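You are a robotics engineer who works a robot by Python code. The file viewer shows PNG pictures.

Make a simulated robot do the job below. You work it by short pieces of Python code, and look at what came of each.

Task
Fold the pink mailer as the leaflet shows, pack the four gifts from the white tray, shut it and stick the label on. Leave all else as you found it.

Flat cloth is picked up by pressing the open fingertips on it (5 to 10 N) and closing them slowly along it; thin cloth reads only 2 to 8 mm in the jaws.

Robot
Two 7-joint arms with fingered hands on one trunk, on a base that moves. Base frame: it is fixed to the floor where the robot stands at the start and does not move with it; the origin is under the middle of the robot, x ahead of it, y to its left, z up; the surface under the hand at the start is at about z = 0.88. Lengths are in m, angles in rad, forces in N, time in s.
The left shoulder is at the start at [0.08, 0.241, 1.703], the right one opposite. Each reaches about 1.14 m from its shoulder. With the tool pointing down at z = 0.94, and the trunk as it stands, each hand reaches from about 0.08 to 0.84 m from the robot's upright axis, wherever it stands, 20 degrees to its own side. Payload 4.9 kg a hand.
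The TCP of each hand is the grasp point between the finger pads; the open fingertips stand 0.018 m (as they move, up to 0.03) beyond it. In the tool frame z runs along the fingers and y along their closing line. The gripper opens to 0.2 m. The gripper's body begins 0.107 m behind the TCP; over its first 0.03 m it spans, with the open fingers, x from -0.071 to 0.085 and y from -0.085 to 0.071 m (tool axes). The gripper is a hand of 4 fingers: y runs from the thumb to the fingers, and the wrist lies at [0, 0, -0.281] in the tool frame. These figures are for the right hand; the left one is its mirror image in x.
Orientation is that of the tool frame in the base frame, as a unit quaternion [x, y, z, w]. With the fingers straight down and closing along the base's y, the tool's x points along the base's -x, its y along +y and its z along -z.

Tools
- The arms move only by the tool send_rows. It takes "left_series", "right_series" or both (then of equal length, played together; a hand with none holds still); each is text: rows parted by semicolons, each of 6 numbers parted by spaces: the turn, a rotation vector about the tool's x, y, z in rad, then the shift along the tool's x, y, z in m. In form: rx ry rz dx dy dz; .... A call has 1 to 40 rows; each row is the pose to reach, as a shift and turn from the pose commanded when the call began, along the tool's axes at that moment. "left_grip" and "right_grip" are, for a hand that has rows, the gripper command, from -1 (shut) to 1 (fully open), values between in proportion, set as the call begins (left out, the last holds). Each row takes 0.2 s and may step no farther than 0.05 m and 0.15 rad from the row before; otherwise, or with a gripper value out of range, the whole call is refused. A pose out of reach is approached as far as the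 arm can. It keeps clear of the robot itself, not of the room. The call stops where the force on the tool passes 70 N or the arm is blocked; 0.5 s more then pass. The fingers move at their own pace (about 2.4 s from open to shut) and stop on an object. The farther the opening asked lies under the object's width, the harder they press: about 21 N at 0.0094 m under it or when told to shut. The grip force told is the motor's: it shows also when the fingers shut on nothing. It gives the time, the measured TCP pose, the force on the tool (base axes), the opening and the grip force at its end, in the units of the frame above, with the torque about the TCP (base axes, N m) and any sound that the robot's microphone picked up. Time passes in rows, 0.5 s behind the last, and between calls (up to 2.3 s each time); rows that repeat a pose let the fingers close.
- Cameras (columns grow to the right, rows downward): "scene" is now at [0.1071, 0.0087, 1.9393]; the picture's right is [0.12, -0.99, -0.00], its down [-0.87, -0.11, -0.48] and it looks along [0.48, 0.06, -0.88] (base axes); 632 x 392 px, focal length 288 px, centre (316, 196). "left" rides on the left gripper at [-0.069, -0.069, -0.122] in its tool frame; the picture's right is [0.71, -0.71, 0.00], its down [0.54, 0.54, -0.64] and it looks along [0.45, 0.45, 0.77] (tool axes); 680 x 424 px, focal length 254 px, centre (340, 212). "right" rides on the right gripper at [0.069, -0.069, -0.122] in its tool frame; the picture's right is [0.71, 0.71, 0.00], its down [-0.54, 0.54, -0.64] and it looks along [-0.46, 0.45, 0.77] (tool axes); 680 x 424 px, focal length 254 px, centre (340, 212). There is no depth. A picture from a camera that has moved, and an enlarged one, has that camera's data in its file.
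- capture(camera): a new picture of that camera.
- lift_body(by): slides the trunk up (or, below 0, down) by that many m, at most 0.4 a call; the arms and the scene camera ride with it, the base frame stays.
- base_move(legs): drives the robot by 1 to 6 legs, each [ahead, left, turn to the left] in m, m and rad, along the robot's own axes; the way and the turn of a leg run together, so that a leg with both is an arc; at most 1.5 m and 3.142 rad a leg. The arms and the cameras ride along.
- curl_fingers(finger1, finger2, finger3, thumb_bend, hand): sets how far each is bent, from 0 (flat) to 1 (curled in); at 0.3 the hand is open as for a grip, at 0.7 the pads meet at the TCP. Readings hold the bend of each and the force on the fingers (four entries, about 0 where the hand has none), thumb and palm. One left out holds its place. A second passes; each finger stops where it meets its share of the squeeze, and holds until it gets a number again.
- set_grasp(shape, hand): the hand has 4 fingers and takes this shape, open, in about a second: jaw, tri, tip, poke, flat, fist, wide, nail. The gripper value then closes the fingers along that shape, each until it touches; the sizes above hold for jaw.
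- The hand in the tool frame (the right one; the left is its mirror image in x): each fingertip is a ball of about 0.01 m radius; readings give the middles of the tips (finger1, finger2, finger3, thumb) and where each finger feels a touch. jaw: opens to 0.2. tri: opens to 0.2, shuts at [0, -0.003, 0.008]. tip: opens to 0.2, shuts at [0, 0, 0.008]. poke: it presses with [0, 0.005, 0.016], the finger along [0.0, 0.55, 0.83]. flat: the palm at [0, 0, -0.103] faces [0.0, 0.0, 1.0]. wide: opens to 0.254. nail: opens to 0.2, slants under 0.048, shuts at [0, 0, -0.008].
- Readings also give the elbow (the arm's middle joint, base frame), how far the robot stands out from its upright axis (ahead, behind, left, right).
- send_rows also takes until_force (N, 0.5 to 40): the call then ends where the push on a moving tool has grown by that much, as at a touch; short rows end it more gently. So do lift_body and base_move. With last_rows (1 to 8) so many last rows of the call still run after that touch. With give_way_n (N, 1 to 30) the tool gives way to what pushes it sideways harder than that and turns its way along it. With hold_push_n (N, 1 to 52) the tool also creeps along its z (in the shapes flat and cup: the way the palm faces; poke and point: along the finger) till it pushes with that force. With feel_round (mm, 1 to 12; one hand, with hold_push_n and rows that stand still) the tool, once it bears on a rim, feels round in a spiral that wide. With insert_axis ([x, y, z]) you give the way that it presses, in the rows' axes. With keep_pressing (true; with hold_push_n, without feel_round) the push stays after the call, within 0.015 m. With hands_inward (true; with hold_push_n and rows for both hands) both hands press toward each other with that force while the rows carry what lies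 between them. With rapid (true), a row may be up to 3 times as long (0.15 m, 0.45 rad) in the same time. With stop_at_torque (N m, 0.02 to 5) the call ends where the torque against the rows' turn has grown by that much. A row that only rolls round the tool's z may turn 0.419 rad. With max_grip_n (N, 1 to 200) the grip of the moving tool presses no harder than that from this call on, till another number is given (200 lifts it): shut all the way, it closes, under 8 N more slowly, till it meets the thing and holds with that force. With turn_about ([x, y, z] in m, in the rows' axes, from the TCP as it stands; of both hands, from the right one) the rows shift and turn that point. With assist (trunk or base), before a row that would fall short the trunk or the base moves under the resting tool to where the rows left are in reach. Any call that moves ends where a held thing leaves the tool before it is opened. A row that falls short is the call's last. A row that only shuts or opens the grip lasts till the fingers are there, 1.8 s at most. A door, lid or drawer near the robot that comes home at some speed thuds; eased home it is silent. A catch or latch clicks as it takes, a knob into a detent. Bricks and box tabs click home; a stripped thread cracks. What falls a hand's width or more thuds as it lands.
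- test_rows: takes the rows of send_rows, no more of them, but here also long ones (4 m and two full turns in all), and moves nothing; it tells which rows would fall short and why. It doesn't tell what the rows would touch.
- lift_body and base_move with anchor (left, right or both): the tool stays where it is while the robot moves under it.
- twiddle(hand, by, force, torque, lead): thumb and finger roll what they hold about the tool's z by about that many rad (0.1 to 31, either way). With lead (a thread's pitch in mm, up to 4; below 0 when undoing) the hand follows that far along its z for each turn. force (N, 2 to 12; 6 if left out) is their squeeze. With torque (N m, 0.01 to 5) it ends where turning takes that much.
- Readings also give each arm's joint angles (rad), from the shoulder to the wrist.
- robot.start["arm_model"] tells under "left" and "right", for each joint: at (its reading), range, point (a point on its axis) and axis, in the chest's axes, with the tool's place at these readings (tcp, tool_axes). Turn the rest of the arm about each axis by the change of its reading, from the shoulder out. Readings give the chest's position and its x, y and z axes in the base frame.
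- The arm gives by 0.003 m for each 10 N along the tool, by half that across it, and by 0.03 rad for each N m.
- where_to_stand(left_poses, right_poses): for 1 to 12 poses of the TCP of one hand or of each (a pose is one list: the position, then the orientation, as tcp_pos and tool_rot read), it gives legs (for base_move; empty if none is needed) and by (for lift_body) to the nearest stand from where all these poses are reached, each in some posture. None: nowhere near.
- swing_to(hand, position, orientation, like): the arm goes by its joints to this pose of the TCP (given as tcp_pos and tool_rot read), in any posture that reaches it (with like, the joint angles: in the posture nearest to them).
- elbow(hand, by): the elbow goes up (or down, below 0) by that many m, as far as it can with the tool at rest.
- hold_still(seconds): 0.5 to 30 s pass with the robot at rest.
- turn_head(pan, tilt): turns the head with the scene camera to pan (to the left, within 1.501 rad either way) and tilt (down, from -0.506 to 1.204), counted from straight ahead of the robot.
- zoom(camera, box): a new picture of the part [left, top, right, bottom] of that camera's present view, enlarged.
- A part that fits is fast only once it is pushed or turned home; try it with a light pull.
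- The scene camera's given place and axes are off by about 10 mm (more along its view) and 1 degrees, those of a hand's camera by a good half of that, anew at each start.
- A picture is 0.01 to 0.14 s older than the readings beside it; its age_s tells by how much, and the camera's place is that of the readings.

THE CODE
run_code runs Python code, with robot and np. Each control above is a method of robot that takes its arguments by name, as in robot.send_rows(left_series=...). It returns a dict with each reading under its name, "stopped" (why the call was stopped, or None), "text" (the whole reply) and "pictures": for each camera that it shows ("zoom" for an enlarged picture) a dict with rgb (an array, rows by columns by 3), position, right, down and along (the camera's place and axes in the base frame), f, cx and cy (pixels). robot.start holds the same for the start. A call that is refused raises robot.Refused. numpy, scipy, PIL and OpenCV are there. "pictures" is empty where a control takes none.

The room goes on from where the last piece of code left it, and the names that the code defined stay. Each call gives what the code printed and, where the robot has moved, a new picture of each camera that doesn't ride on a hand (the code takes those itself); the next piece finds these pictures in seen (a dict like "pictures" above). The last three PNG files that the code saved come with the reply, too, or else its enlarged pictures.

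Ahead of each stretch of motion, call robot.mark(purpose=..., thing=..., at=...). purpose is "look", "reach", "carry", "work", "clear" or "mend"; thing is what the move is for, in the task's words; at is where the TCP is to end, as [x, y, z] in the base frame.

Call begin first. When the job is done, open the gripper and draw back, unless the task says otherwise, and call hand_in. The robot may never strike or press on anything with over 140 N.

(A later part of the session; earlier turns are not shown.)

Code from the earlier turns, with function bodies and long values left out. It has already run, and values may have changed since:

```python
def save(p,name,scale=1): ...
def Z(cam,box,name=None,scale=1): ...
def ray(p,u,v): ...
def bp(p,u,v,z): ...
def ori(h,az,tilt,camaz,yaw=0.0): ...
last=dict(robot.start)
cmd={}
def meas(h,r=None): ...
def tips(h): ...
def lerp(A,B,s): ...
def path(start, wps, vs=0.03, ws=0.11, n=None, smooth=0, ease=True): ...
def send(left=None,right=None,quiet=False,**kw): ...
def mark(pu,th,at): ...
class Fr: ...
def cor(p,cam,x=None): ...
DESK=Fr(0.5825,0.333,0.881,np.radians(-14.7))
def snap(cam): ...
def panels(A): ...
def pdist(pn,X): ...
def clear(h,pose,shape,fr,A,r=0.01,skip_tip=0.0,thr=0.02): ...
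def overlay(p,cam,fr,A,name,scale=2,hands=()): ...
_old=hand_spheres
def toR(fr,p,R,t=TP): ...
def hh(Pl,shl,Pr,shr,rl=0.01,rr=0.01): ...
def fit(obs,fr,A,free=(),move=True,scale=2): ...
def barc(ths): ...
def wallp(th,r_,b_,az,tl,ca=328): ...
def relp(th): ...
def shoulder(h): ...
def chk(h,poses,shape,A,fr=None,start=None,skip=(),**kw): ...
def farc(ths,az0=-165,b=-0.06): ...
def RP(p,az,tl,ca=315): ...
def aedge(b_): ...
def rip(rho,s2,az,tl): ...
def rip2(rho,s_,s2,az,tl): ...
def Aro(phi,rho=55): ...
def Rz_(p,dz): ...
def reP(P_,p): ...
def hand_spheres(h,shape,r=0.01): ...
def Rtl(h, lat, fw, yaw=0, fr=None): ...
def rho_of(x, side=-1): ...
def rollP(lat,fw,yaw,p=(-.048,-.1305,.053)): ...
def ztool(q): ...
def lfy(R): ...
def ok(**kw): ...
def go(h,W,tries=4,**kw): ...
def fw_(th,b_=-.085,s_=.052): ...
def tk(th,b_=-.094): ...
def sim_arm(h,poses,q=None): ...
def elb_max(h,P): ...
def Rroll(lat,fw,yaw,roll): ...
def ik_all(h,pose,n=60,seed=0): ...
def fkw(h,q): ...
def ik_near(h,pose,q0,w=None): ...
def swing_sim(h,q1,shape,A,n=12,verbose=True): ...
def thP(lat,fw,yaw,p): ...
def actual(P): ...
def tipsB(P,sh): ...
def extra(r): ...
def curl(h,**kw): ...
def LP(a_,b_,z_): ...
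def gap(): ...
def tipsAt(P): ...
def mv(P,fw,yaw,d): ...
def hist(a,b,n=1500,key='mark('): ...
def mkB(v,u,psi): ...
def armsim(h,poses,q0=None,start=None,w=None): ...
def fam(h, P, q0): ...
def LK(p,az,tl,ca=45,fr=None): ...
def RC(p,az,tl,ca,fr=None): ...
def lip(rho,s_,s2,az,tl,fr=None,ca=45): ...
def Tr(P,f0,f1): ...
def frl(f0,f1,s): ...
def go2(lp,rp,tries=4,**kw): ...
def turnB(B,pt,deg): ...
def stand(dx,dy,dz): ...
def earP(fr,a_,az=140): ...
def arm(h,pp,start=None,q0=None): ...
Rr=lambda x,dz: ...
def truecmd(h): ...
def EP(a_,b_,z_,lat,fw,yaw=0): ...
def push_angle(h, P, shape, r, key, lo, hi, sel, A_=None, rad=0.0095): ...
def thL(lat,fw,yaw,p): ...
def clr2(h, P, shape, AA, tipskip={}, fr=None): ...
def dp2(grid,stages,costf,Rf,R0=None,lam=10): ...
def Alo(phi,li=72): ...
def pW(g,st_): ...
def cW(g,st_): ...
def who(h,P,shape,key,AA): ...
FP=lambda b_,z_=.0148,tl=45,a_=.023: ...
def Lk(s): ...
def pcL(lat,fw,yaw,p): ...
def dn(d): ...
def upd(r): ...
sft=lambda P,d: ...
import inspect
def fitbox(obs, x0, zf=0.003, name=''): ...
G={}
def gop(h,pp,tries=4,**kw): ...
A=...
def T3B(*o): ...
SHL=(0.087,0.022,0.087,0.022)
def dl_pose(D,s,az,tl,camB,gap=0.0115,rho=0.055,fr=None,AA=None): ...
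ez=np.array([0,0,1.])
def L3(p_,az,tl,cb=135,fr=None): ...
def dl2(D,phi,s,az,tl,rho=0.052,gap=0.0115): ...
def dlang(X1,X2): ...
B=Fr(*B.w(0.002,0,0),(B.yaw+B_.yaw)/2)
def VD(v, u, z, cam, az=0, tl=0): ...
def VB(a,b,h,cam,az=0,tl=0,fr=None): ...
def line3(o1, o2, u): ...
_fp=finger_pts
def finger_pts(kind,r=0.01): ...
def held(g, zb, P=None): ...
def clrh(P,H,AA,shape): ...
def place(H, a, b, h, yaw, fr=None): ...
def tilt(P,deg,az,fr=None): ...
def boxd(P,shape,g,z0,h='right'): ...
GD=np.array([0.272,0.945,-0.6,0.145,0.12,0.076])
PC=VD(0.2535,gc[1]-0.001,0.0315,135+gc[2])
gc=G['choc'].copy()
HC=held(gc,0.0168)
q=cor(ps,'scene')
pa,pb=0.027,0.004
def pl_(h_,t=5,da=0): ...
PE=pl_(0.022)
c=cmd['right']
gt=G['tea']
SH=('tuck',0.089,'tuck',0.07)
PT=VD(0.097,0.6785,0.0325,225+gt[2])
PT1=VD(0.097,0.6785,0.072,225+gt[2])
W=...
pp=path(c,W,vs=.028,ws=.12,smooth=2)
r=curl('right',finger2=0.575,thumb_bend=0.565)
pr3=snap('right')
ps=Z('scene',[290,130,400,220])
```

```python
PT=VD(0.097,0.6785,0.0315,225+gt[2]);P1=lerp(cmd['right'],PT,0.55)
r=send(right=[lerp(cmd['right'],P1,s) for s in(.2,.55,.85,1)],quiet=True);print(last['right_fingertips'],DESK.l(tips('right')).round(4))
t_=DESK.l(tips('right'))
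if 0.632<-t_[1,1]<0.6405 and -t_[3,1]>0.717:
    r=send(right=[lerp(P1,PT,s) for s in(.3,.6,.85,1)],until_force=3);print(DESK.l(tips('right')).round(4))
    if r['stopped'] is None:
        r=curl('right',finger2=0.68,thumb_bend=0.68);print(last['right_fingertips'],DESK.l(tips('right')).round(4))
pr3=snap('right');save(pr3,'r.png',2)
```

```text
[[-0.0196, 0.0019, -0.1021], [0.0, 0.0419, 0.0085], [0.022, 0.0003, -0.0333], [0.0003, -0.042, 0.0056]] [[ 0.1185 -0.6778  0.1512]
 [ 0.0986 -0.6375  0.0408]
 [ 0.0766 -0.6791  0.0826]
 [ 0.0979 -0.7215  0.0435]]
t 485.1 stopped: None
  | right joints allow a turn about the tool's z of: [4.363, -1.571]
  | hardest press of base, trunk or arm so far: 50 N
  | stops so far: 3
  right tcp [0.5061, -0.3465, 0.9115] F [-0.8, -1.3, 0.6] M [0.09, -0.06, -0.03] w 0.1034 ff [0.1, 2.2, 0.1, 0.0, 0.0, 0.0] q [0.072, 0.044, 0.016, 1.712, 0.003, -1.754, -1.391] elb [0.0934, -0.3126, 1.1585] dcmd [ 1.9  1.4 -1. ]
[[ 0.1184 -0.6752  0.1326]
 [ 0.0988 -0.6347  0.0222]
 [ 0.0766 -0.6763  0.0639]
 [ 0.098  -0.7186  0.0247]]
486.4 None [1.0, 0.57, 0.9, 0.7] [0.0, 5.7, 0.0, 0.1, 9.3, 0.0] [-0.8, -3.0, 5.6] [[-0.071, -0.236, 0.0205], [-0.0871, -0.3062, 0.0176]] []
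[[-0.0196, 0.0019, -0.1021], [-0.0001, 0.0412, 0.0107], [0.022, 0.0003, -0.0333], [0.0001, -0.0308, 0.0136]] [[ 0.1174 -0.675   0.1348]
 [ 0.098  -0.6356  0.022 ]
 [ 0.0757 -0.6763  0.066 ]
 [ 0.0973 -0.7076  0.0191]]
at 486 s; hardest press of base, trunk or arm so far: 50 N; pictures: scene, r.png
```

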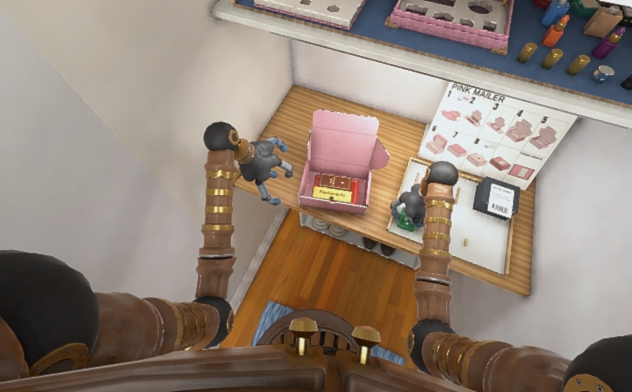

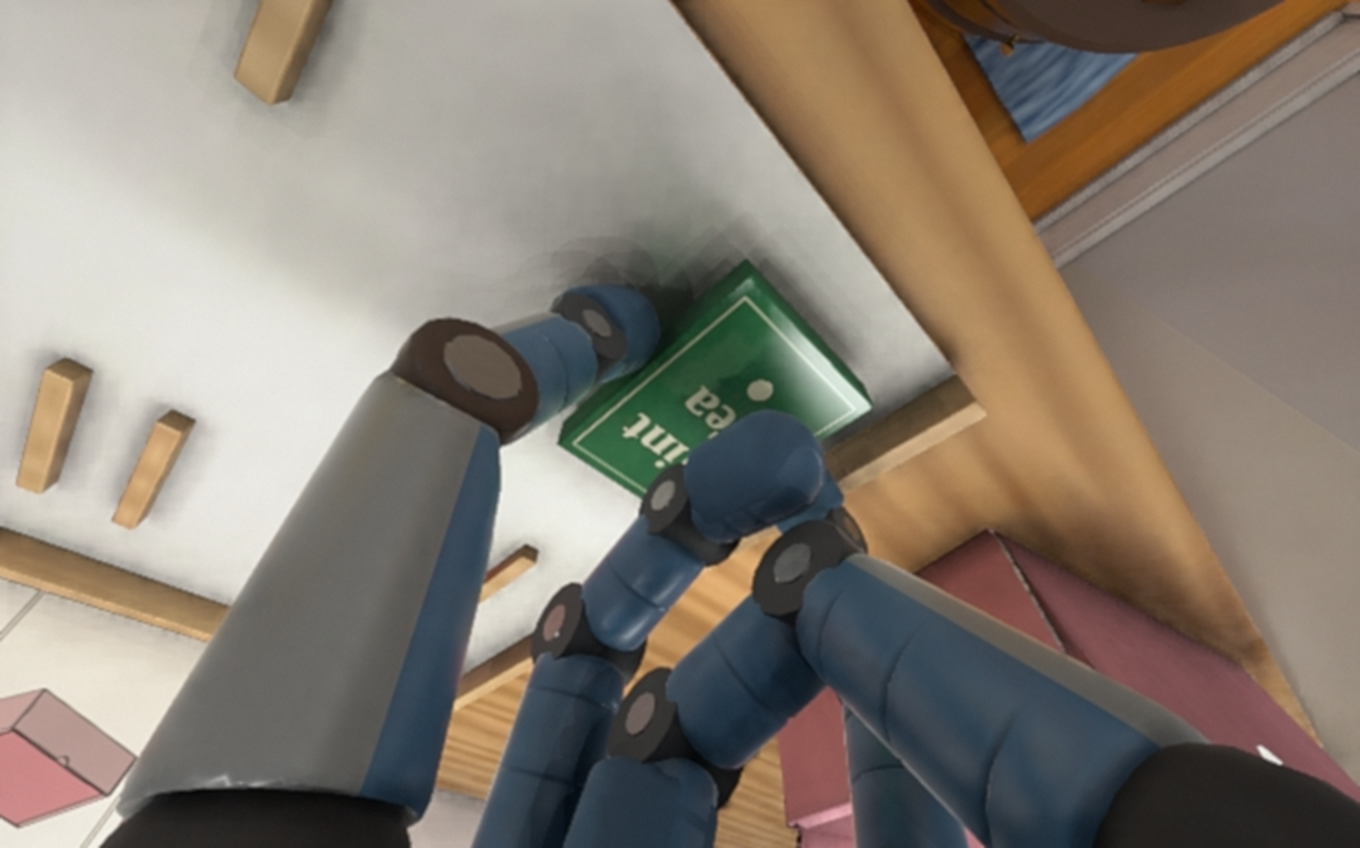

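```python
gt=G['tea'].copy();gt[0]=0.097;gt[1]=0.6716;HT=held(gt,0.0168);SH=('tuck',0.042,'tuck',0.035);cmd['right']=c=(meas('right')[0]-[0,0,0.001],cmd['right'][1])
cmd['right']=truecmd('right');c=cmd['right']
pa,pb=0.012,0.004
def pl_(h_,t=2,da=0):return tilt(place(HT,pa+da,pb,h_,0),t,180)
W=[(c[0]+[0,0,.035],c[1]),tilt(place(HT,-0.068,-0.235,0.095,-9),6,180),tilt(place(HT,-0.06,-0.14,0.116,-4),8,180),tilt(place(HT,-0.03,-0.03,0.112,0),7,180),pl_(0.08,3,-.004),pl_(0.044)]
pp=path(c,W,vs=.026,ws=.12,smooth=2);PE=pl_(0.029)
print([{k:v for k,v in clrh(P,HT,A,SH).items() if v<14} for P in pp+[PE]]);arm('right',pp)
mark('carry','tea box',PE[0])
r=send(right=pp);print(last['right_fingertips'])
if r['stopped'] is None and min(r['right_finger forces'][1],r['right_finger forces'][4])>3:
    r=send(right=[lerp(pp[-1],PE,s) for s in(.3,.55,.8,1)],until_force=2.5);print(B.l(tips('right')).round(4))
pr3=snap('right');save(pr3,'r.png',2)
```

```text
[{'tray': -3}, {}, {}, {}, {}, {}, {}, {}, {}, {}, {}, {}, {}, {}, {}, {}, {}, {}]
right err 0.0000 j6 -1.86 -1.69 j7 -1.39 -1.09 j5 -0.02 0.06 j4min 1.35 elb x> 0.14 |y|> 0.18 u [0.65 0.75] wrist x> 0.54 wrist u [0.39 0.67]
t 490.8 stopped: None
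  | right joints allow a turn about the tool's z of: [4.363, -2.094]
  | hardest press of base, trunk or arm so far: 50 N
  | stops so far: 3
  right tcp [0.607, -0.0741, 0.9419] F [0.0, -0.5, -0.1] M [0.03, 0.02, 0.01] w 0.1072 ff [0.0, 6.1, 0.1, 0.0, 6.2, 0.0] q [-0.237, 0.361, -0.209, 1.379, 0.061, -1.696, -1.086] elb [0.2181, -0.2537, 1.1961] dcmd [-1.7  1.1 -0.5]
[[-0.0196, 0.0019, -0.1021], [-0.0001, 0.0412, 0.0107], [0.022, 0.0003, -0.0333], [0.0001, -0.0308, 0.0136]]
t 492.2 stopped: stopped in row 4 (right hand): the force on the tool changed by as much as was asked; the commanded pose now lies on the row's line, as far along as the tool got
  | right joints allow a turn about the tool's z of: [4.363, -2.094]
  | hardest press of base, trunk or arm so far: 50 N
  | stops so far: 3
  | stopped in row 4 (right hand): the force on the tool changed by as much as was asked; the commanded pose now lies on the row's line, as far along as the tool got
  right tcp [0.6082, -0.0741, 0.9335] F [0.1, 0.6, 1.4] M [-0.07, 0.01, -0.04] w 0.1066 ff [0.0, 6.3, 0.0, 0.1, 7.1, 0.0] q [-0.237, 0.365, -0.211, 1.349, 0.061, -1.672, -1.087] elb [0.2203, -0.2538, 1.1975] dcmd [0. 0. 0.]
[[ 2.820e-02  1.600e-03  1.537e-01]
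 [ 1.200e-02  4.180e-02  3.990e-02]
 [-1.100e-02  1.000e-04  8.350e-02]
 [ 1.260e-02 -3.080e-02  3.730e-02]]
at 492 s; hardest press of base, trunk or arm so far: 50 N; pictures: scene, r.png
```

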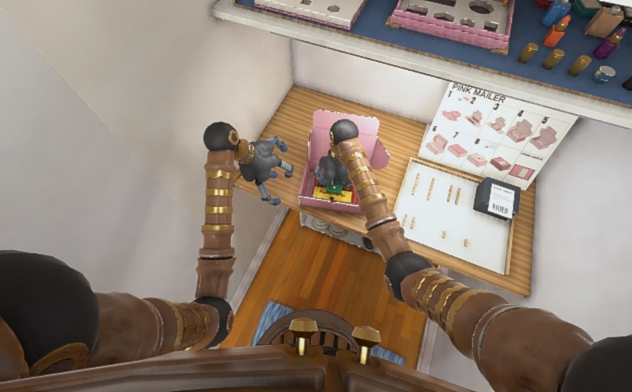

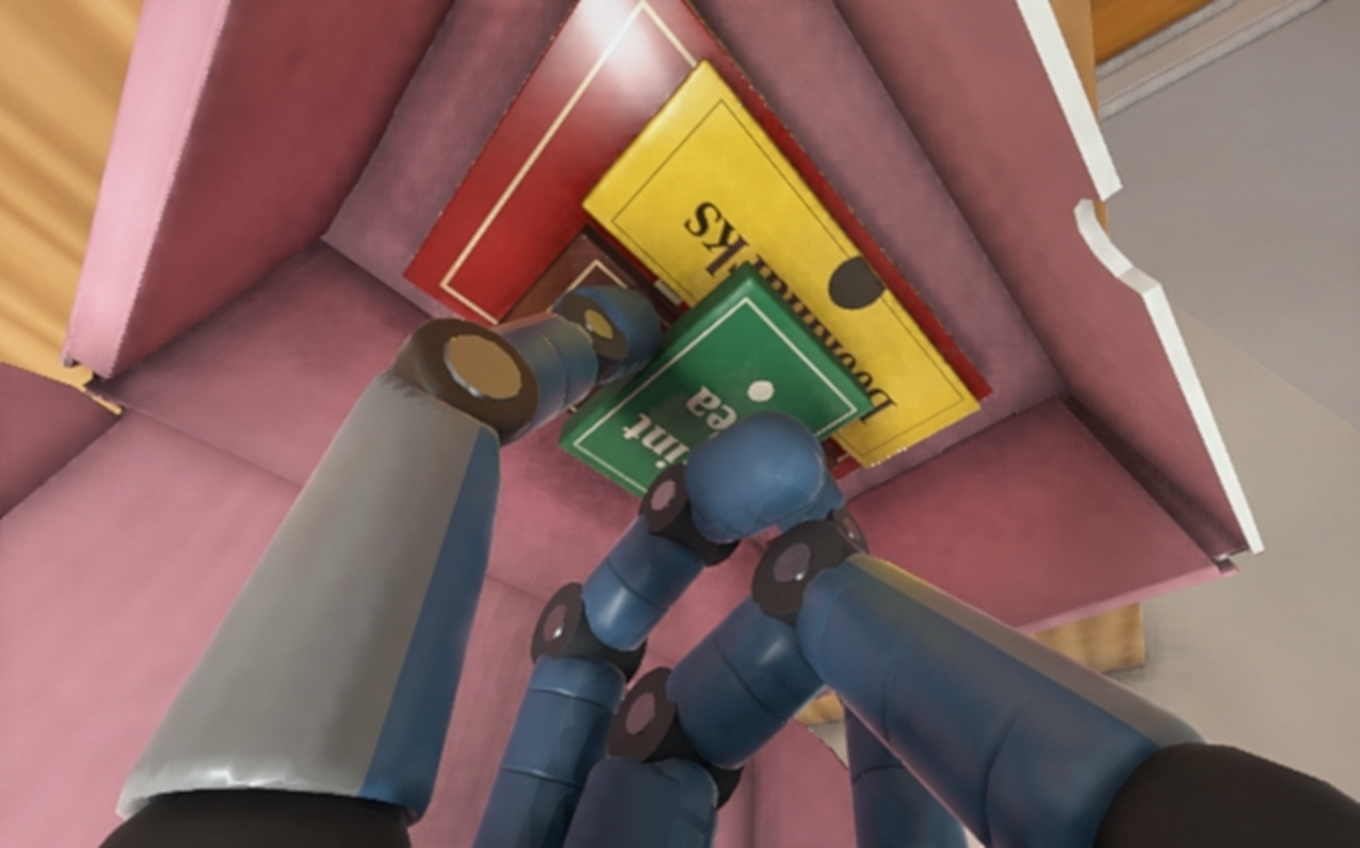

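```python
mark('clear','tea box',meas('right')[0]+[0,0,.1])
r=curl('right',finger2=0.555,thumb_bend=0.575,finger3=1.0);print(last['right_fingertips'])
pr3=snap('right');save(pr3,'r.png',2)
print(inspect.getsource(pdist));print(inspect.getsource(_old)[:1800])
```

```text
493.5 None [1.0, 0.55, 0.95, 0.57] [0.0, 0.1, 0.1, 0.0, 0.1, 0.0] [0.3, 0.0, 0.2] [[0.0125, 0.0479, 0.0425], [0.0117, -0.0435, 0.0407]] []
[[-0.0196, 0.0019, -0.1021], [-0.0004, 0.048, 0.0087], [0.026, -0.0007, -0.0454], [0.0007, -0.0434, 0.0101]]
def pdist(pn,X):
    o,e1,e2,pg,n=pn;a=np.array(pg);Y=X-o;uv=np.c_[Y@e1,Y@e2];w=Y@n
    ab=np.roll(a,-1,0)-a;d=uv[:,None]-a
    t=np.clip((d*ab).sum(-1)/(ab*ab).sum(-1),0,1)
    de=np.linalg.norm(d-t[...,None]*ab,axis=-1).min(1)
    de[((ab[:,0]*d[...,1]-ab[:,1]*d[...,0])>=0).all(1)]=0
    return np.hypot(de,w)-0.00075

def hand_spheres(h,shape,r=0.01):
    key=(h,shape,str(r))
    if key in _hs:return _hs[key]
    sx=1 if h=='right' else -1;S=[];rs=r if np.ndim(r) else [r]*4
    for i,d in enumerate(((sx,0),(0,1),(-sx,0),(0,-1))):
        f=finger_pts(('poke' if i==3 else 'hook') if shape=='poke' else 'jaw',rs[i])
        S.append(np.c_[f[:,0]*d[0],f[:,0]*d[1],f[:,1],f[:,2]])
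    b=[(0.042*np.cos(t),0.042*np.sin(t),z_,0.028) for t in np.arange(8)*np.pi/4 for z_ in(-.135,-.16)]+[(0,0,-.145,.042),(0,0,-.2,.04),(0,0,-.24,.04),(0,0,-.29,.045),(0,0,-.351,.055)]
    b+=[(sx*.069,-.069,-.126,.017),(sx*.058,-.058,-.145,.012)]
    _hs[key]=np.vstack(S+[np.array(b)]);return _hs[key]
at 493 s; hardest press of base, trunk or arm so far: 50 N; pictures: scene, r.png
```

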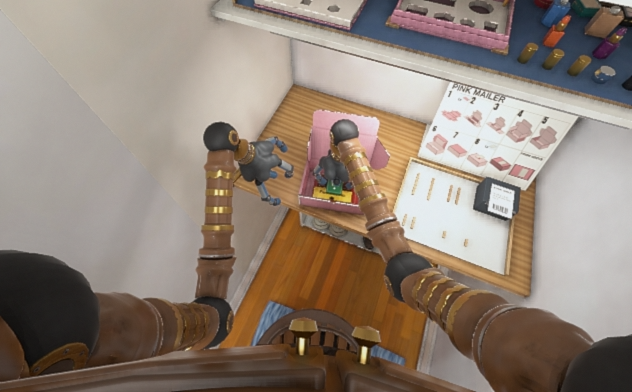

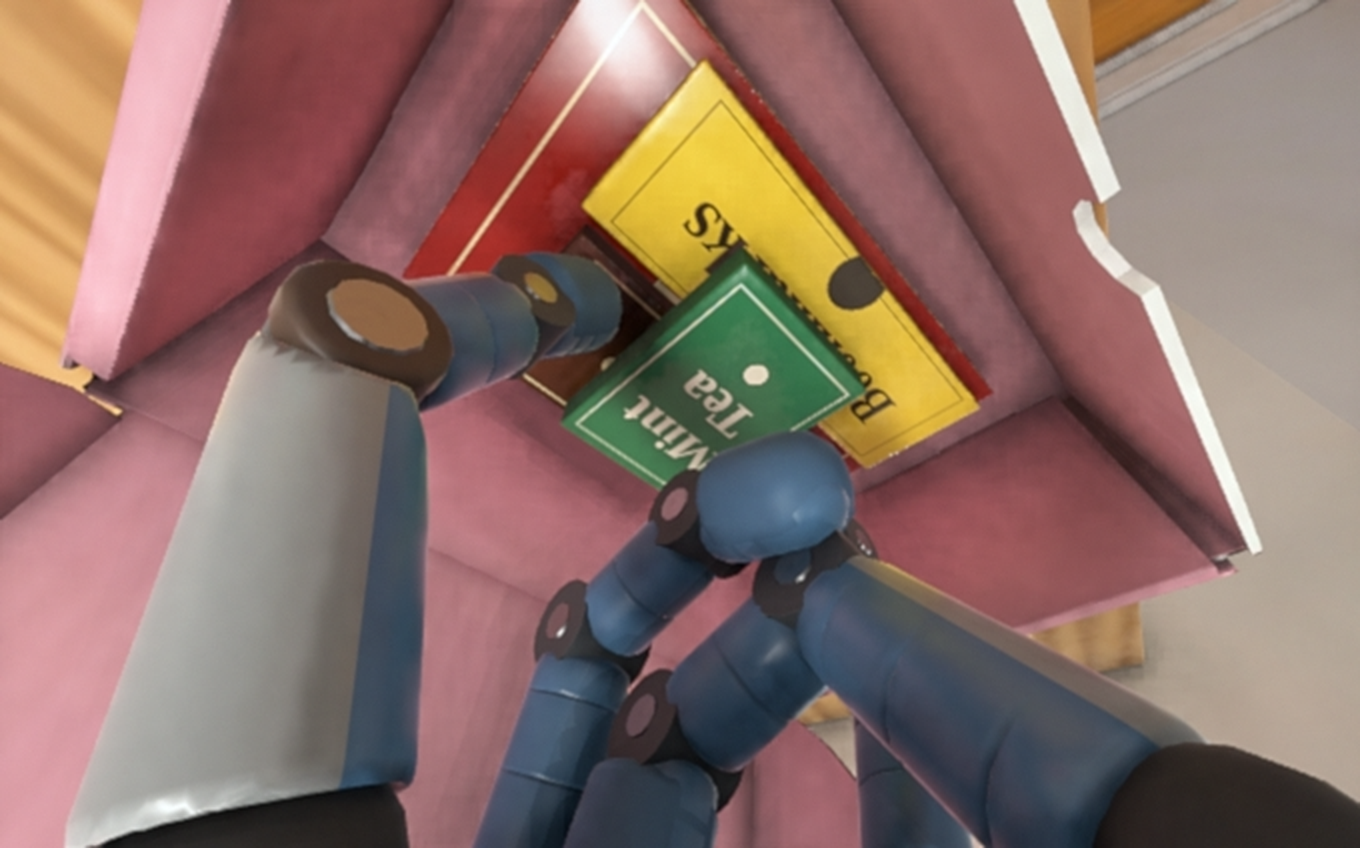

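```python
q=cor(pr3,'right');P,R=meas('right')
def on_tool(uv,ax,val):
    o,d=ray(q,uv[0]/2,uv[1]/2);o=R.T@(o-P);d=R.T@d;return (o+d*(val-o[ax])/d[ax]).round(4)
print('f3 mid',on_tool((558,628),1,-.012),'f3 dist',on_tool((676,508),1,-.011),'f1 mid',on_tool((790,566),1,-.012),'f1 dist',on_tool((642,712),1,-.011))
print('thumb mid',on_tool((378,315),0,.012),'dist',on_tool((540,288),0,.011))
HW=0.0765;A.update(B=88.2,lid=-9)
pz=Z('scene',[295,105,400,200],'z.png',2);pl=snap('left');save(pl,'l.png',2)
```

```text
f3 mid [-0.0407 -0.012  -0.0516] f3 dist [-0.0011 -0.011  -0.0371] f1 mid [ 0.0264 -0.012  -0.0665] f1 dist [-0.009  -0.011  -0.0787]
thumb mid [ 0.012  -0.0794 -0.0534] dist [ 0.011  -0.0621 -0.0172]
at 493 s; hardest press of base, trunk or arm so far: 50 N; pictures: z.png, l.png
```

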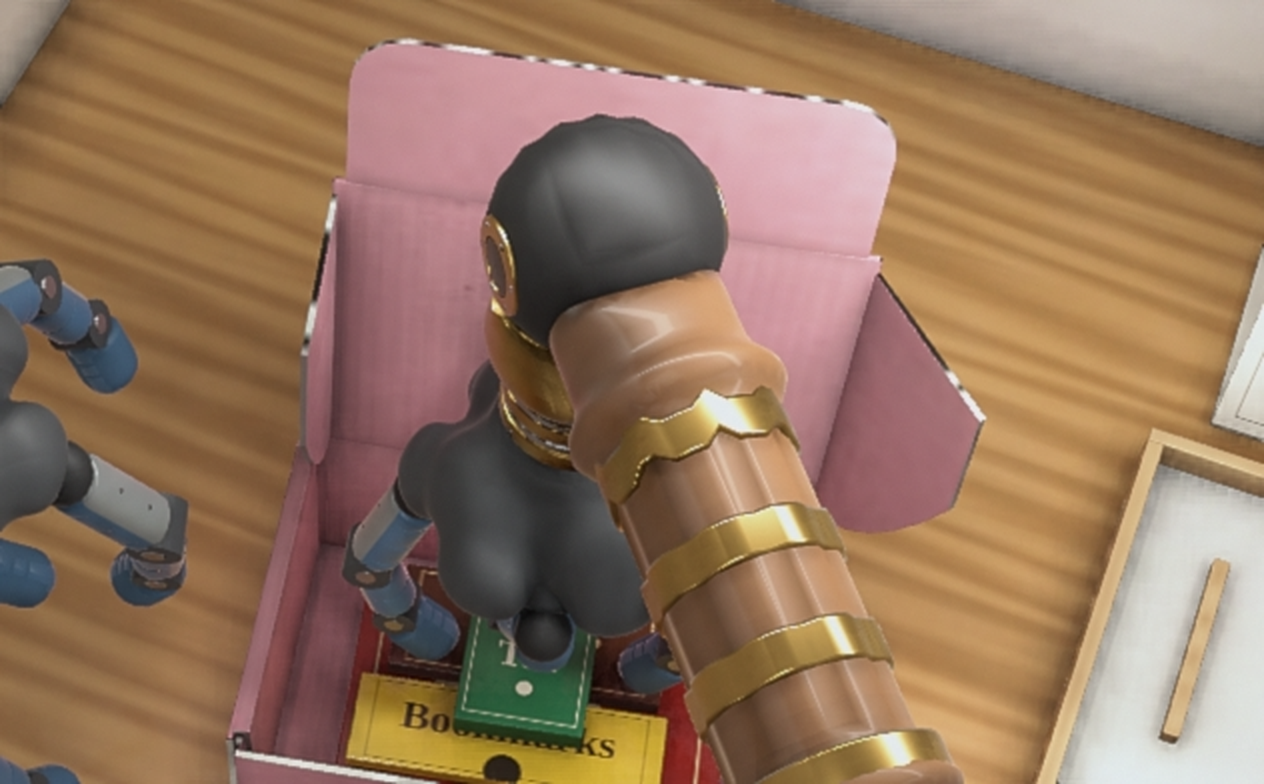

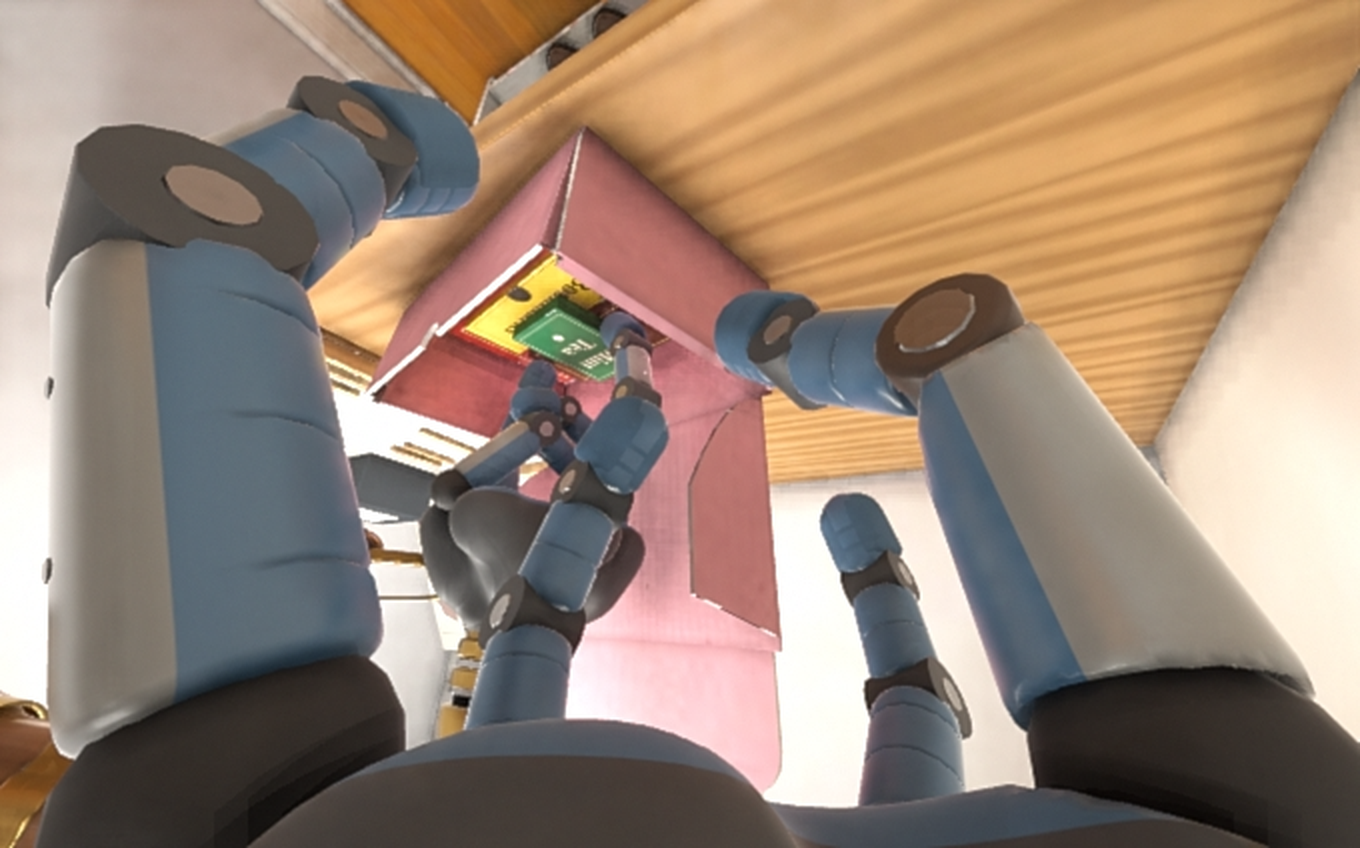

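```python
def finger_pts(kind,r=0.01):
    JJ={'tuck':[(.055,-.135),(.041,-.052),(.001,-.037),(-.026,-.045)],'deep':[(.055,-.135),(.026,-.066),(-.009,-.079),(-.02,-.102)]}
    if kind in JJ:J=JJ[kind]
    elif kind=='jaw':
        rm=np.interp(r,[.01,.035,.06,.085,.11],[.050,.072,.085,.091,.094]);zm=np.interp(r,[.01,.06,.11],[-.051,-.055,-.059]);rd=np.interp(r,[.01,.045,.06,.11],[.027,.062,.074,.108])
        J=[(.055,-.135),(rm,zm),(rd,-.0175),(r,.0085)]
    else:return _fp(kind,r)
    out=[]
    for (p,q),rad in zip(zip(J[:-1],J[1:]),((.0135,.0135),(.012,.012),(.0115,.0095))):
        for t in np.linspace(0,1,9 if rad[0]>.013 else 5):out.append((p[0]+(q[0]-p[0])*t,p[1]+(q[1]-p[1])*t,rad[0]+(rad[1]-rad[0])*t))
    return np.array(out)
B_,A1=fit([(pz,'scene',{('lid',2):(335,180),('lid',1):(880,257),('DL',5):(304,352),('DR',5):(983,418),('DR',4):(953,509),('F',2):(235,752)}),(pl,'left',{('lid',2):(780,649),('DL',5):(695,594),('DL',4):(691,484),('F',2):(541,244),('F',1):(368,392),('base',3):(586,127)})],B,A,free=('lid','DL','DR','F'))
SR=('deep',0.048,'tuck',0.0434);TF2=np.array([0,.048,.0087]);TTH=np.array([0,-.0434,.0095])
def AA_(phi,T=0,DR=None):return dict(A,lid=1.8-phi,T=T,DR=A['DR'] if DR is None else DR)
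def onp(AA,k,x,y,off):
    o,e1,e2,_,n=panels(AA)[k];return o+x*e1+y*e2+off*n
def parts(P,AA,h='right',shape=None,thr=15):
    shape=shape or SR;S=hand_spheres(h,shape);Y=B.l(P[0]+S[:,:3]@P[1].T);o={}
    for k,pn in panels(AA).items():
        if k in('BL','BR','FL','FR','base'):continue
        d=pdist(pn,Y)-S[:,3]-0.00075
        for nm,sl in(('f1',slice(0,19)),('f2',slice(19,38)),('f3',slice(38,57)),('th',slice(57,76)),('body',slice(76,None))):
            if d[sl].min()*1000<thr:o[k+':'+nm+str(d[sl].argmin())]=round(d[sl].min()*1000,1)
    c=clear(h,P,shape,B,{},thr=.04);o.update({k:c[k] for k in('desk','lwall','rwall','tray','shelf') if k in c})
    return o
def Rp(p,yaw=0):return ori('right',180+yaw,90-p,135+yaw,B.yaw)
from scipy.optimize import brentq
bx=0.0
def ph1(T,phi,s):
    AA=AA_(phi,T);pt=onp(AA,'lid',s,bx,0.011)
    def f(p):
        P=toR(B,pt,Rp(p),TTH);S=hand_spheres('right',SR)[19:38];Y=B.l(P[0]+S[:,:3]@P[1].T)
        return (pdist(panels(AA)['T'],Y)-S[:,3]-0.00075).min()
    p=75
    while f(p)>0 and p>-30:p-=0.25
    return toR(B,pt,Rp(p),TTH),AA,p
for s in(.125,.135,.142):
  for T in(0,15,30,45):
    P,AA,p=ph1(T,9,s);o,e1,e2,_,n=panels(AA)['T'];t2=B.l(P[0]+P[1]@TF2)-o
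    print(s,T,'pitch',p,'f2 along %.3f off %.3f'%(t2@e1,t2@n),parts(P,AA))
```

```text
fit [ 0.1178 -0.389   0.0015] yaw 12.0 {'lid': -7.6, 'DL': 90.6, 'DR': 44.3, 'F': 83.4} rms 0.90
0.125 0 pitch 32.25 f2 along 0.059 off -0.024 {'lid:th18': np.float64(0.9), 'T:f215': np.float64(-0.2)}
0.125 15 pitch 19.75 f2 along 0.061 off -0.022 {'lid:th18': np.float64(1.0), 'T:f215': np.float64(-0.1)}
0.125 30 pitch 5.75 f2 along 0.066 off -0.018 {'lid:th18': np.float64(1.0), 'T:f216': np.float64(-0.0)}
0.125 45 pitch -10.0 f2 along 0.073 off -0.014 {'lid:th18': np.float64(0.9), 'T:f217': np.float64(-0.0)}
0.135 0 pitch 26.0 f2 along 0.073 off -0.015 {'lid:th18': np.float64(1.0), 'T:f217': np.float64(-0.3), 'T:th18': np.float64(8.0)}
0.135 15 pitch 11.75 f2 along 0.076 off -0.013 {'lid:th18': np.float64(1.0), 'T:f217': np.float64(-0.1), 'T:th18': np.float64(8.2)}
0.135 30 pitch -4.5 f2 along 0.080 off -0.008 {'lid:th18': np.float64(1.0), 'T:f218': np.float64(-0.1), 'T:th18': np.float64(8.4)}
0.135 45 pitch -30.0 f2 along 0.088 off 0.010 {'lid:th18': np.float64(0.8), 'T:f218': np.float64(7.1), 'T:th18': np.float64(8.6)}
0.142 0 pitch 20.75 f2 along 0.082 off -0.007 {'lid:th18': np.float64(1.0), 'T:f218': np.float64(-0.1), 'T:th18': np.float64(3.3)}
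0.142 15 pitch -30.0 f2 along 0.078 off 0.051 {'lid:th18': np.float64(0.8), 'T:th18': np.float64(3.6)}
0.142 30 pitch -30.0 f2 along 0.089 off 0.029 {'lid:th18': np.float64(0.8), 'T:th18': np.float64(3.6)}
0.142 45 pitch -30.0 f2 along 0.093 off 0.005 {'lid:th18': np.float64(0.8), 'T:f218': np.float64(9.7), 'T:th18': np.float64(3.4)}
at 493 s; hardest press of base, trunk or arm so far: 50 N; pictures: none, as the robot has not moved
```

```python
B=Fr(*((B.o+B_.o)/2),(B.yaw+B_.yaw)/2);A.update(DL=90.5,DR=44.5,F=84.5,lid=-8)
for s,T in((.108,0),(.108,15),(.104,30),(.098,45)):
    P,AA,p=ph1(T,9.5,s);o,e1,e2,_,n=panels(AA)['T'];t2=B.l(P[0]+P[1]@TF2)-o
    print(s,T,'pitch',p,'f2 along %.3f off %.3f'%(t2@e1,t2@n),parts(P,AA))
def ph2(T,phi,p,rho=0.055):
    AA=AA_(phi,T);return toR(B,onp(AA,'T',rho,bx,-0.0112),Rp(p),TF2),AA
for T,phi,p in((55,6,12),(70,3,16),(85,3,20),(103,4,24)):
    P,AA=ph2(T,phi,p);print(T,B.l(P[0]).round(3),parts(P,AA))
TF3=np.array(last['left_fingertips'][2]);print(TF3)
LH=L3((-0.02,0.1205,0.0905),112,24,100,fr=B)
print(B.l(LH[0]+np.array(last['left_fingertips'])@LH[1].T).round(3),parts(LH,A,'left',SHL,20),DESK.l(LH[0]+LH[1]@[0,0,-.281]).round(3))
for th,T in((20,45),(45,45),(68,45),(55,105),(75,100),(90,90)):print(th,parts(LH,dict(A,lid=1.8+th,T=T,DR=90),'left',SHL,15))
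arm('left',[LH])
```

```text
0.108 0 pitch 41.5 f2 along 0.036 off -0.037 {'lid:th18': np.float64(0.8), 'T:f211': np.float64(-0.3), 'T:f313': np.float64(13.9)}
0.108 15 pitch 30.75 f2 along 0.036 off -0.032 {'lid:th18': np.float64(0.9), 'T:f211': np.float64(-0.2)}
0.104 30 pitch 21.25 f2 along 0.034 off -0.028 {'lid:th18': np.float64(1.0), 'T:f211': np.float64(-0.1)}
0.098 45 pitch 12.25 f2 along 0.033 off -0.023 {'lid:th18': np.float64(1.0), 'T:f211': np.float64(-0.1)}
55 [0.042 0.    0.224] {'T:f216': np.float64(-0.0)}
70 [0.019 0.    0.214] {'T:f218': np.float64(0.2)}
85 [0.009 0.    0.202] {'T:f218': np.float64(0.2)}
103 [0.006 0.    0.187] {'T:f218': np.float64(0.3)}
[0.0878 0.0003 0.0086]
[[-0.159  0.21   0.032]
 [-0.104  0.146  0.066]
 [-0.02   0.121  0.091]
 [-0.076  0.184  0.056]] {'LO:f318': np.float64(-0.8), 'LI:f318': np.float64(1.9)} [-0.072 -0.149  0.327]
20 {'DL:f313': np.float64(7.6), 'LO:f318': np.float64(-0.8), 'LI:f318': np.float64(1.9)}
45 {'DL:f318': np.float64(0.7), 'LO:f318': np.float64(-0.8), 'LI:f318': np.float64(1.9)}
68 {'lid:f313': np.float64(4.8), 'DL:f318': np.float64(0.4), 'LO:f318': np.float64(-0.8), 'LI:f318': np.float64(1.9)}
55 {'lid:f312': np.float64(14.8), 'DL:f318': np.float64(0.6), 'LO:f318': np.float64(-0.8), 'LI:f318': np.float64(1.9)}
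75 {'lid:f317': np.float64(2.6), 'DL:f318': np.float64(0.3), 'LO:f318': np.float64(-0.8), 'LI:f318': np.float64(1.9)}
90 {'lid:f318': np.float64(7.3), 'DL:f318': np.float64(7.3), 'LO:f318': np.float64(-0.8), 'LI:f318': np.float64(1.9)}
left err 0.0000 j6 -1.72 -1.67 j7 -2.23 -1.72 j5 0.41 0.42 j4min 1.81 elb x> 0.11 |y|> 0.24 u [0.28 0.28] wrist x> 0.52 wrist u [0.14 0.15]
at 493 s; hardest press of base, trunk or arm so far: 50 N; pictures: none, as the robot has not moved
```

```python
bx=0.02
def ph0(s,phi_t,phi,gap):
    pt=onp(AA_(phi_t),'lid',s,bx,0.011);AA=AA_(phi);p=75
    while True:
        P=toR(B,pt,Rp(p),TTH);S=hand_spheres('right',SR)[19:38];Y=B.l(P[0]+S[:,:3]@P[1].T)
        if (pdist(panels(AA)['T'],Y)-S[:,3]-0.00075).min()<gap:return P,p
        p-=.25
P0,p0=ph0(.114,3.5,9.8,0.005);print(p0,B.l(P0[0]).round(3),B.l(P0[0]+P0[1]@TF2).round(3),parts(P0,AA_(9.8)))
ea,eb=B.R[:,0],B.R[:,1]
def sh(P,a=0,b=0,h=0):return P[0]+a*ea+b*eb+h*ez,P[1]
cmd['right']=truecmd('right');c=cmd['right']
Wr=[sh(c,-0.004,0,0.04),(B.w(-0.025,0,0.16),lerp(c,P0,0.22)[1]),(B.w(-0.005,0.01,0.255),lerp(c,P0,0.7)[1]),sh(P0,-0.06,0,0.062),sh(P0,-0.012,0,0.056),sh(P0,0.003,0,0.025),P0]
rp=path(c,Wr,vs=.024,ws=.12,smooth=1)
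LH1=sh(LH,0,0,0.006)
lp=path(cmd['left'],[sh(LH,0.01,0.02,0.045),LH1],vs=.014,ws=.07,smooth=1)
n=len(rp);k0=6;lp=[cmd['left']]*k0+lp;lp+=[lp[-1]]*(n-len(lp))
for a_,b_ in zip(lp,rp):print(B.l(b_[0]).round(3),parts(b_,AA_(9.8),thr=14),parts(a_,A,'left',SHL,10),hh(a_,SHL,b_,SR))
K1=[(0,.114),(15,.113),(30,.109),(45,.103)]
S2=[ph1(T,3.5,s)[0] for T,s in K1]+[ph2(*k)[0] for k in((58,3,9,.048),(72,3,13,.052),(87,3,18),(103,4,23))]
print([ph1(T,3.5,s)[2] for T,s in K1],[B.l(P[0]).round(3).tolist() for P in S2])
arm('right',rp+S2);print(n,ok(left=lp,right=rp),min(hh(LH,SHL,P,SR) for P in S2))
```

```text
50.5 [0.102 0.02  0.225] [0.145 0.02  0.249] {'lid:th18': np.float64(13.2), 'T:f211': np.float64(4.7)}
[ 0.011 -0.002  0.064] {} {} 91
[ 0.007 -0.002  0.083] {} {} 86
[ 0.    -0.001  0.105] {} {} 82
[-0.009 -0.001  0.126] {} {} 78
[-0.018 -0.     0.147] {} {} 79
[-0.022  0.001  0.165] {} {} 80
[-0.021  0.002  0.179] {} {} 91
[-0.018  0.003  0.193] {} {} 107
[-0.015  0.005  0.207] {} {} 121
[-0.012  0.006  0.221] {} {} 126
[-0.009  0.008  0.234] {} {} 131
[-0.005  0.009  0.247] {} {} 138
[0.001 0.011 0.258] {} {} 138
[0.011 0.013 0.266] {} {} 127
[0.022 0.016 0.274] {} {} 114
[0.034 0.018 0.281] {} {} 101
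[0.049 0.02  0.284] {} {} 96
[0.069 0.02  0.283] {'T:f218': np.float64(1.8)} {} 99
[0.088 0.02  0.275] {'T:f218': np.float64(3.5)} {} 104
[0.1   0.02  0.258] {'T:f216': np.float64(11.2)} {'LO:f318': np.float64(5.1), 'LI:f318': np.float64(7.0)} 101
[0.103 0.02  0.239] {'T:f212': np.float64(9.0)} {'LO:f318': np.float64(5.1), 'LI:f318': np.float64(7.0)} 95
[0.102 0.02  0.225] {'lid:th18': np.float64(13.2), 'T:f211': np.float64(4.7)} {'LO:f318': np.float64(5.1), 'LI:f318': np.float64(7.0)} 90
[32.75, 22.25, 12.25, 3.25] [[0.09, 0.02, 0.232], [0.082, 0.02, 0.233], [0.075, 0.02, 0.23], [0.067, 0.02, 0.223], [0.038, 0.02, 0.216], [0.023, 0.02, 0.21], [0.01, 0.02, 0.199], [0.007, 0.02, 0.187]]
right err 0.0000 j6 -1.81 -0.7 j7 -1.06 1.35 j5 -1.34 0.06 j4min 1.45 elb x> 0.07 |y|> 0.17 u [0.65 0.76] wrist x> 0.39 wrist u [0.39 0.45]
22 every row is in reach 35
at 493 s; hardest press of base, trunk or arm so far: 50 N; pictures: scene
```

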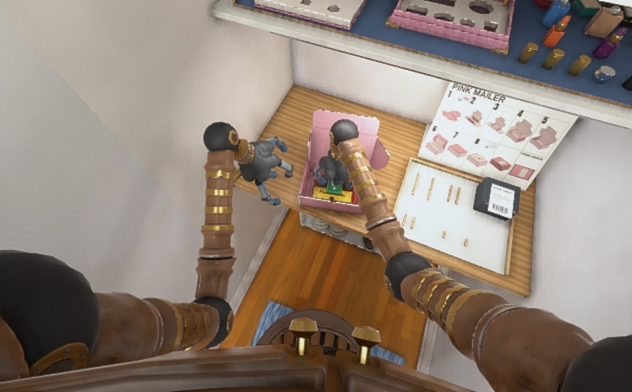

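```python
P0,p0=ph0(.121,3.5,9.8,0.005);print(p0,B.l(P0[0]+P0[1]@TF2).round(3),parts(P0,AA_(9.8)))
Wr=[sh(c,-0.004,0,0.04),(B.w(-0.022,0,0.16),lerp(c,P0,0.24)[1]),(B.w(0.0,0.01,0.255),lerp(c,P0,0.72)[1]),sh(P0,-0.055,0,0.056),sh(P0,-0.008,0,0.05),sh(P0,0.004,0,0.02),P0]
rp=path(c,Wr,vs=.024,ws=.12,smooth=1)
lp=path(cmd['left'],[sh(LH,0.01,0.02,0.045),LH1],vs=.014,ws=.07,smooth=1)
n=len(rp);lp=[cmd['left']]*8+lp;lp+=[lp[-1]]*(n-len(lp))
print([parts(b_,AA_(9.8),thr=12) for b_ in rp[-8:]],min(hh(a_,SHL,b_,SR) for a_,b_ in zip(lp,rp)))
mark('reach','tuck flap',P0[0])
r=go2(lp,rp);print(B.l(tips('left')).round(4),B.l(tips('right')).round(4))
pl=snap('left');overlay(pl,'left',B,A,'l.png');pz=Z('scene',[275,105,400,215]);overlay(pz,'scene',B,A,'o.png');pr=snap('right');overlay(pr,'right',B,A,'r.png')
```

```text
48.5 [0.143 0.02  0.258] {'lid:th18': np.float64(14.0), 'T:f212': np.float64(4.6)}
[{}, {}, {}, {'T:f218': np.float64(6.8)}, {'T:f218': np.float64(4.2)}, {'T:f217': np.float64(10.9)}, {'T:f213': np.float64(9.5)}, {'T:f212': np.float64(4.6)}] 80
t 498.9 stopped: None
  | left joints allow a turn about the tool's z of: [0.698, -5.061]
  | right joints allow a turn about the tool's z of: [2.618, -3.665]
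  | hardest press of base, trunk or arm so far: 50 N
  | stops so far: 3
  left tcp [0.5141, 0.0988, 0.9586] F [0.6, -1.4, -0.5] M [-0.02, 0.01, -0.01] w 0.0751 ff [0.1, 0.0, 0.0, 0.1, 0.1, 0.0] q [-0.335, -0.017, 0.396, 1.834, 0.412, -1.686, -2.211] elb [0.0605, 0.1805, 1.1557] dcmd [ 0.5 -0.   1.8]
  right tcp [0.6999, -0.0557, 1.1175] F [-0.5, -0.2, 0.7] M [-0.01, -0.02, -0.01] w 0.1027 ff [0.1, 0.1, 0.1, 0.1, 0.1, 0.0] q [-0.393, 0.265, -0.119, 1.765, -0.339, -1.398, 0.513] elb [0.1741, -0.2397, 1.182] dcmd [0.7 2.1 2. ]
[[-0.1584  0.2095  0.0398]
 [-0.1039  0.1459  0.0741]
 [-0.0194  0.1207  0.0983]
 [-0.0754  0.1841  0.0641]] [[0.0362 0.0009 0.3123]
 [0.1438 0.0217 0.2603]
 [0.0699 0.0484 0.2693]
 [0.0769 0.0228 0.2041]]
at 499 s; hardest press of base, trunk or arm so far: 50 N; pictures: scene, l.png, o.png, r.png
```

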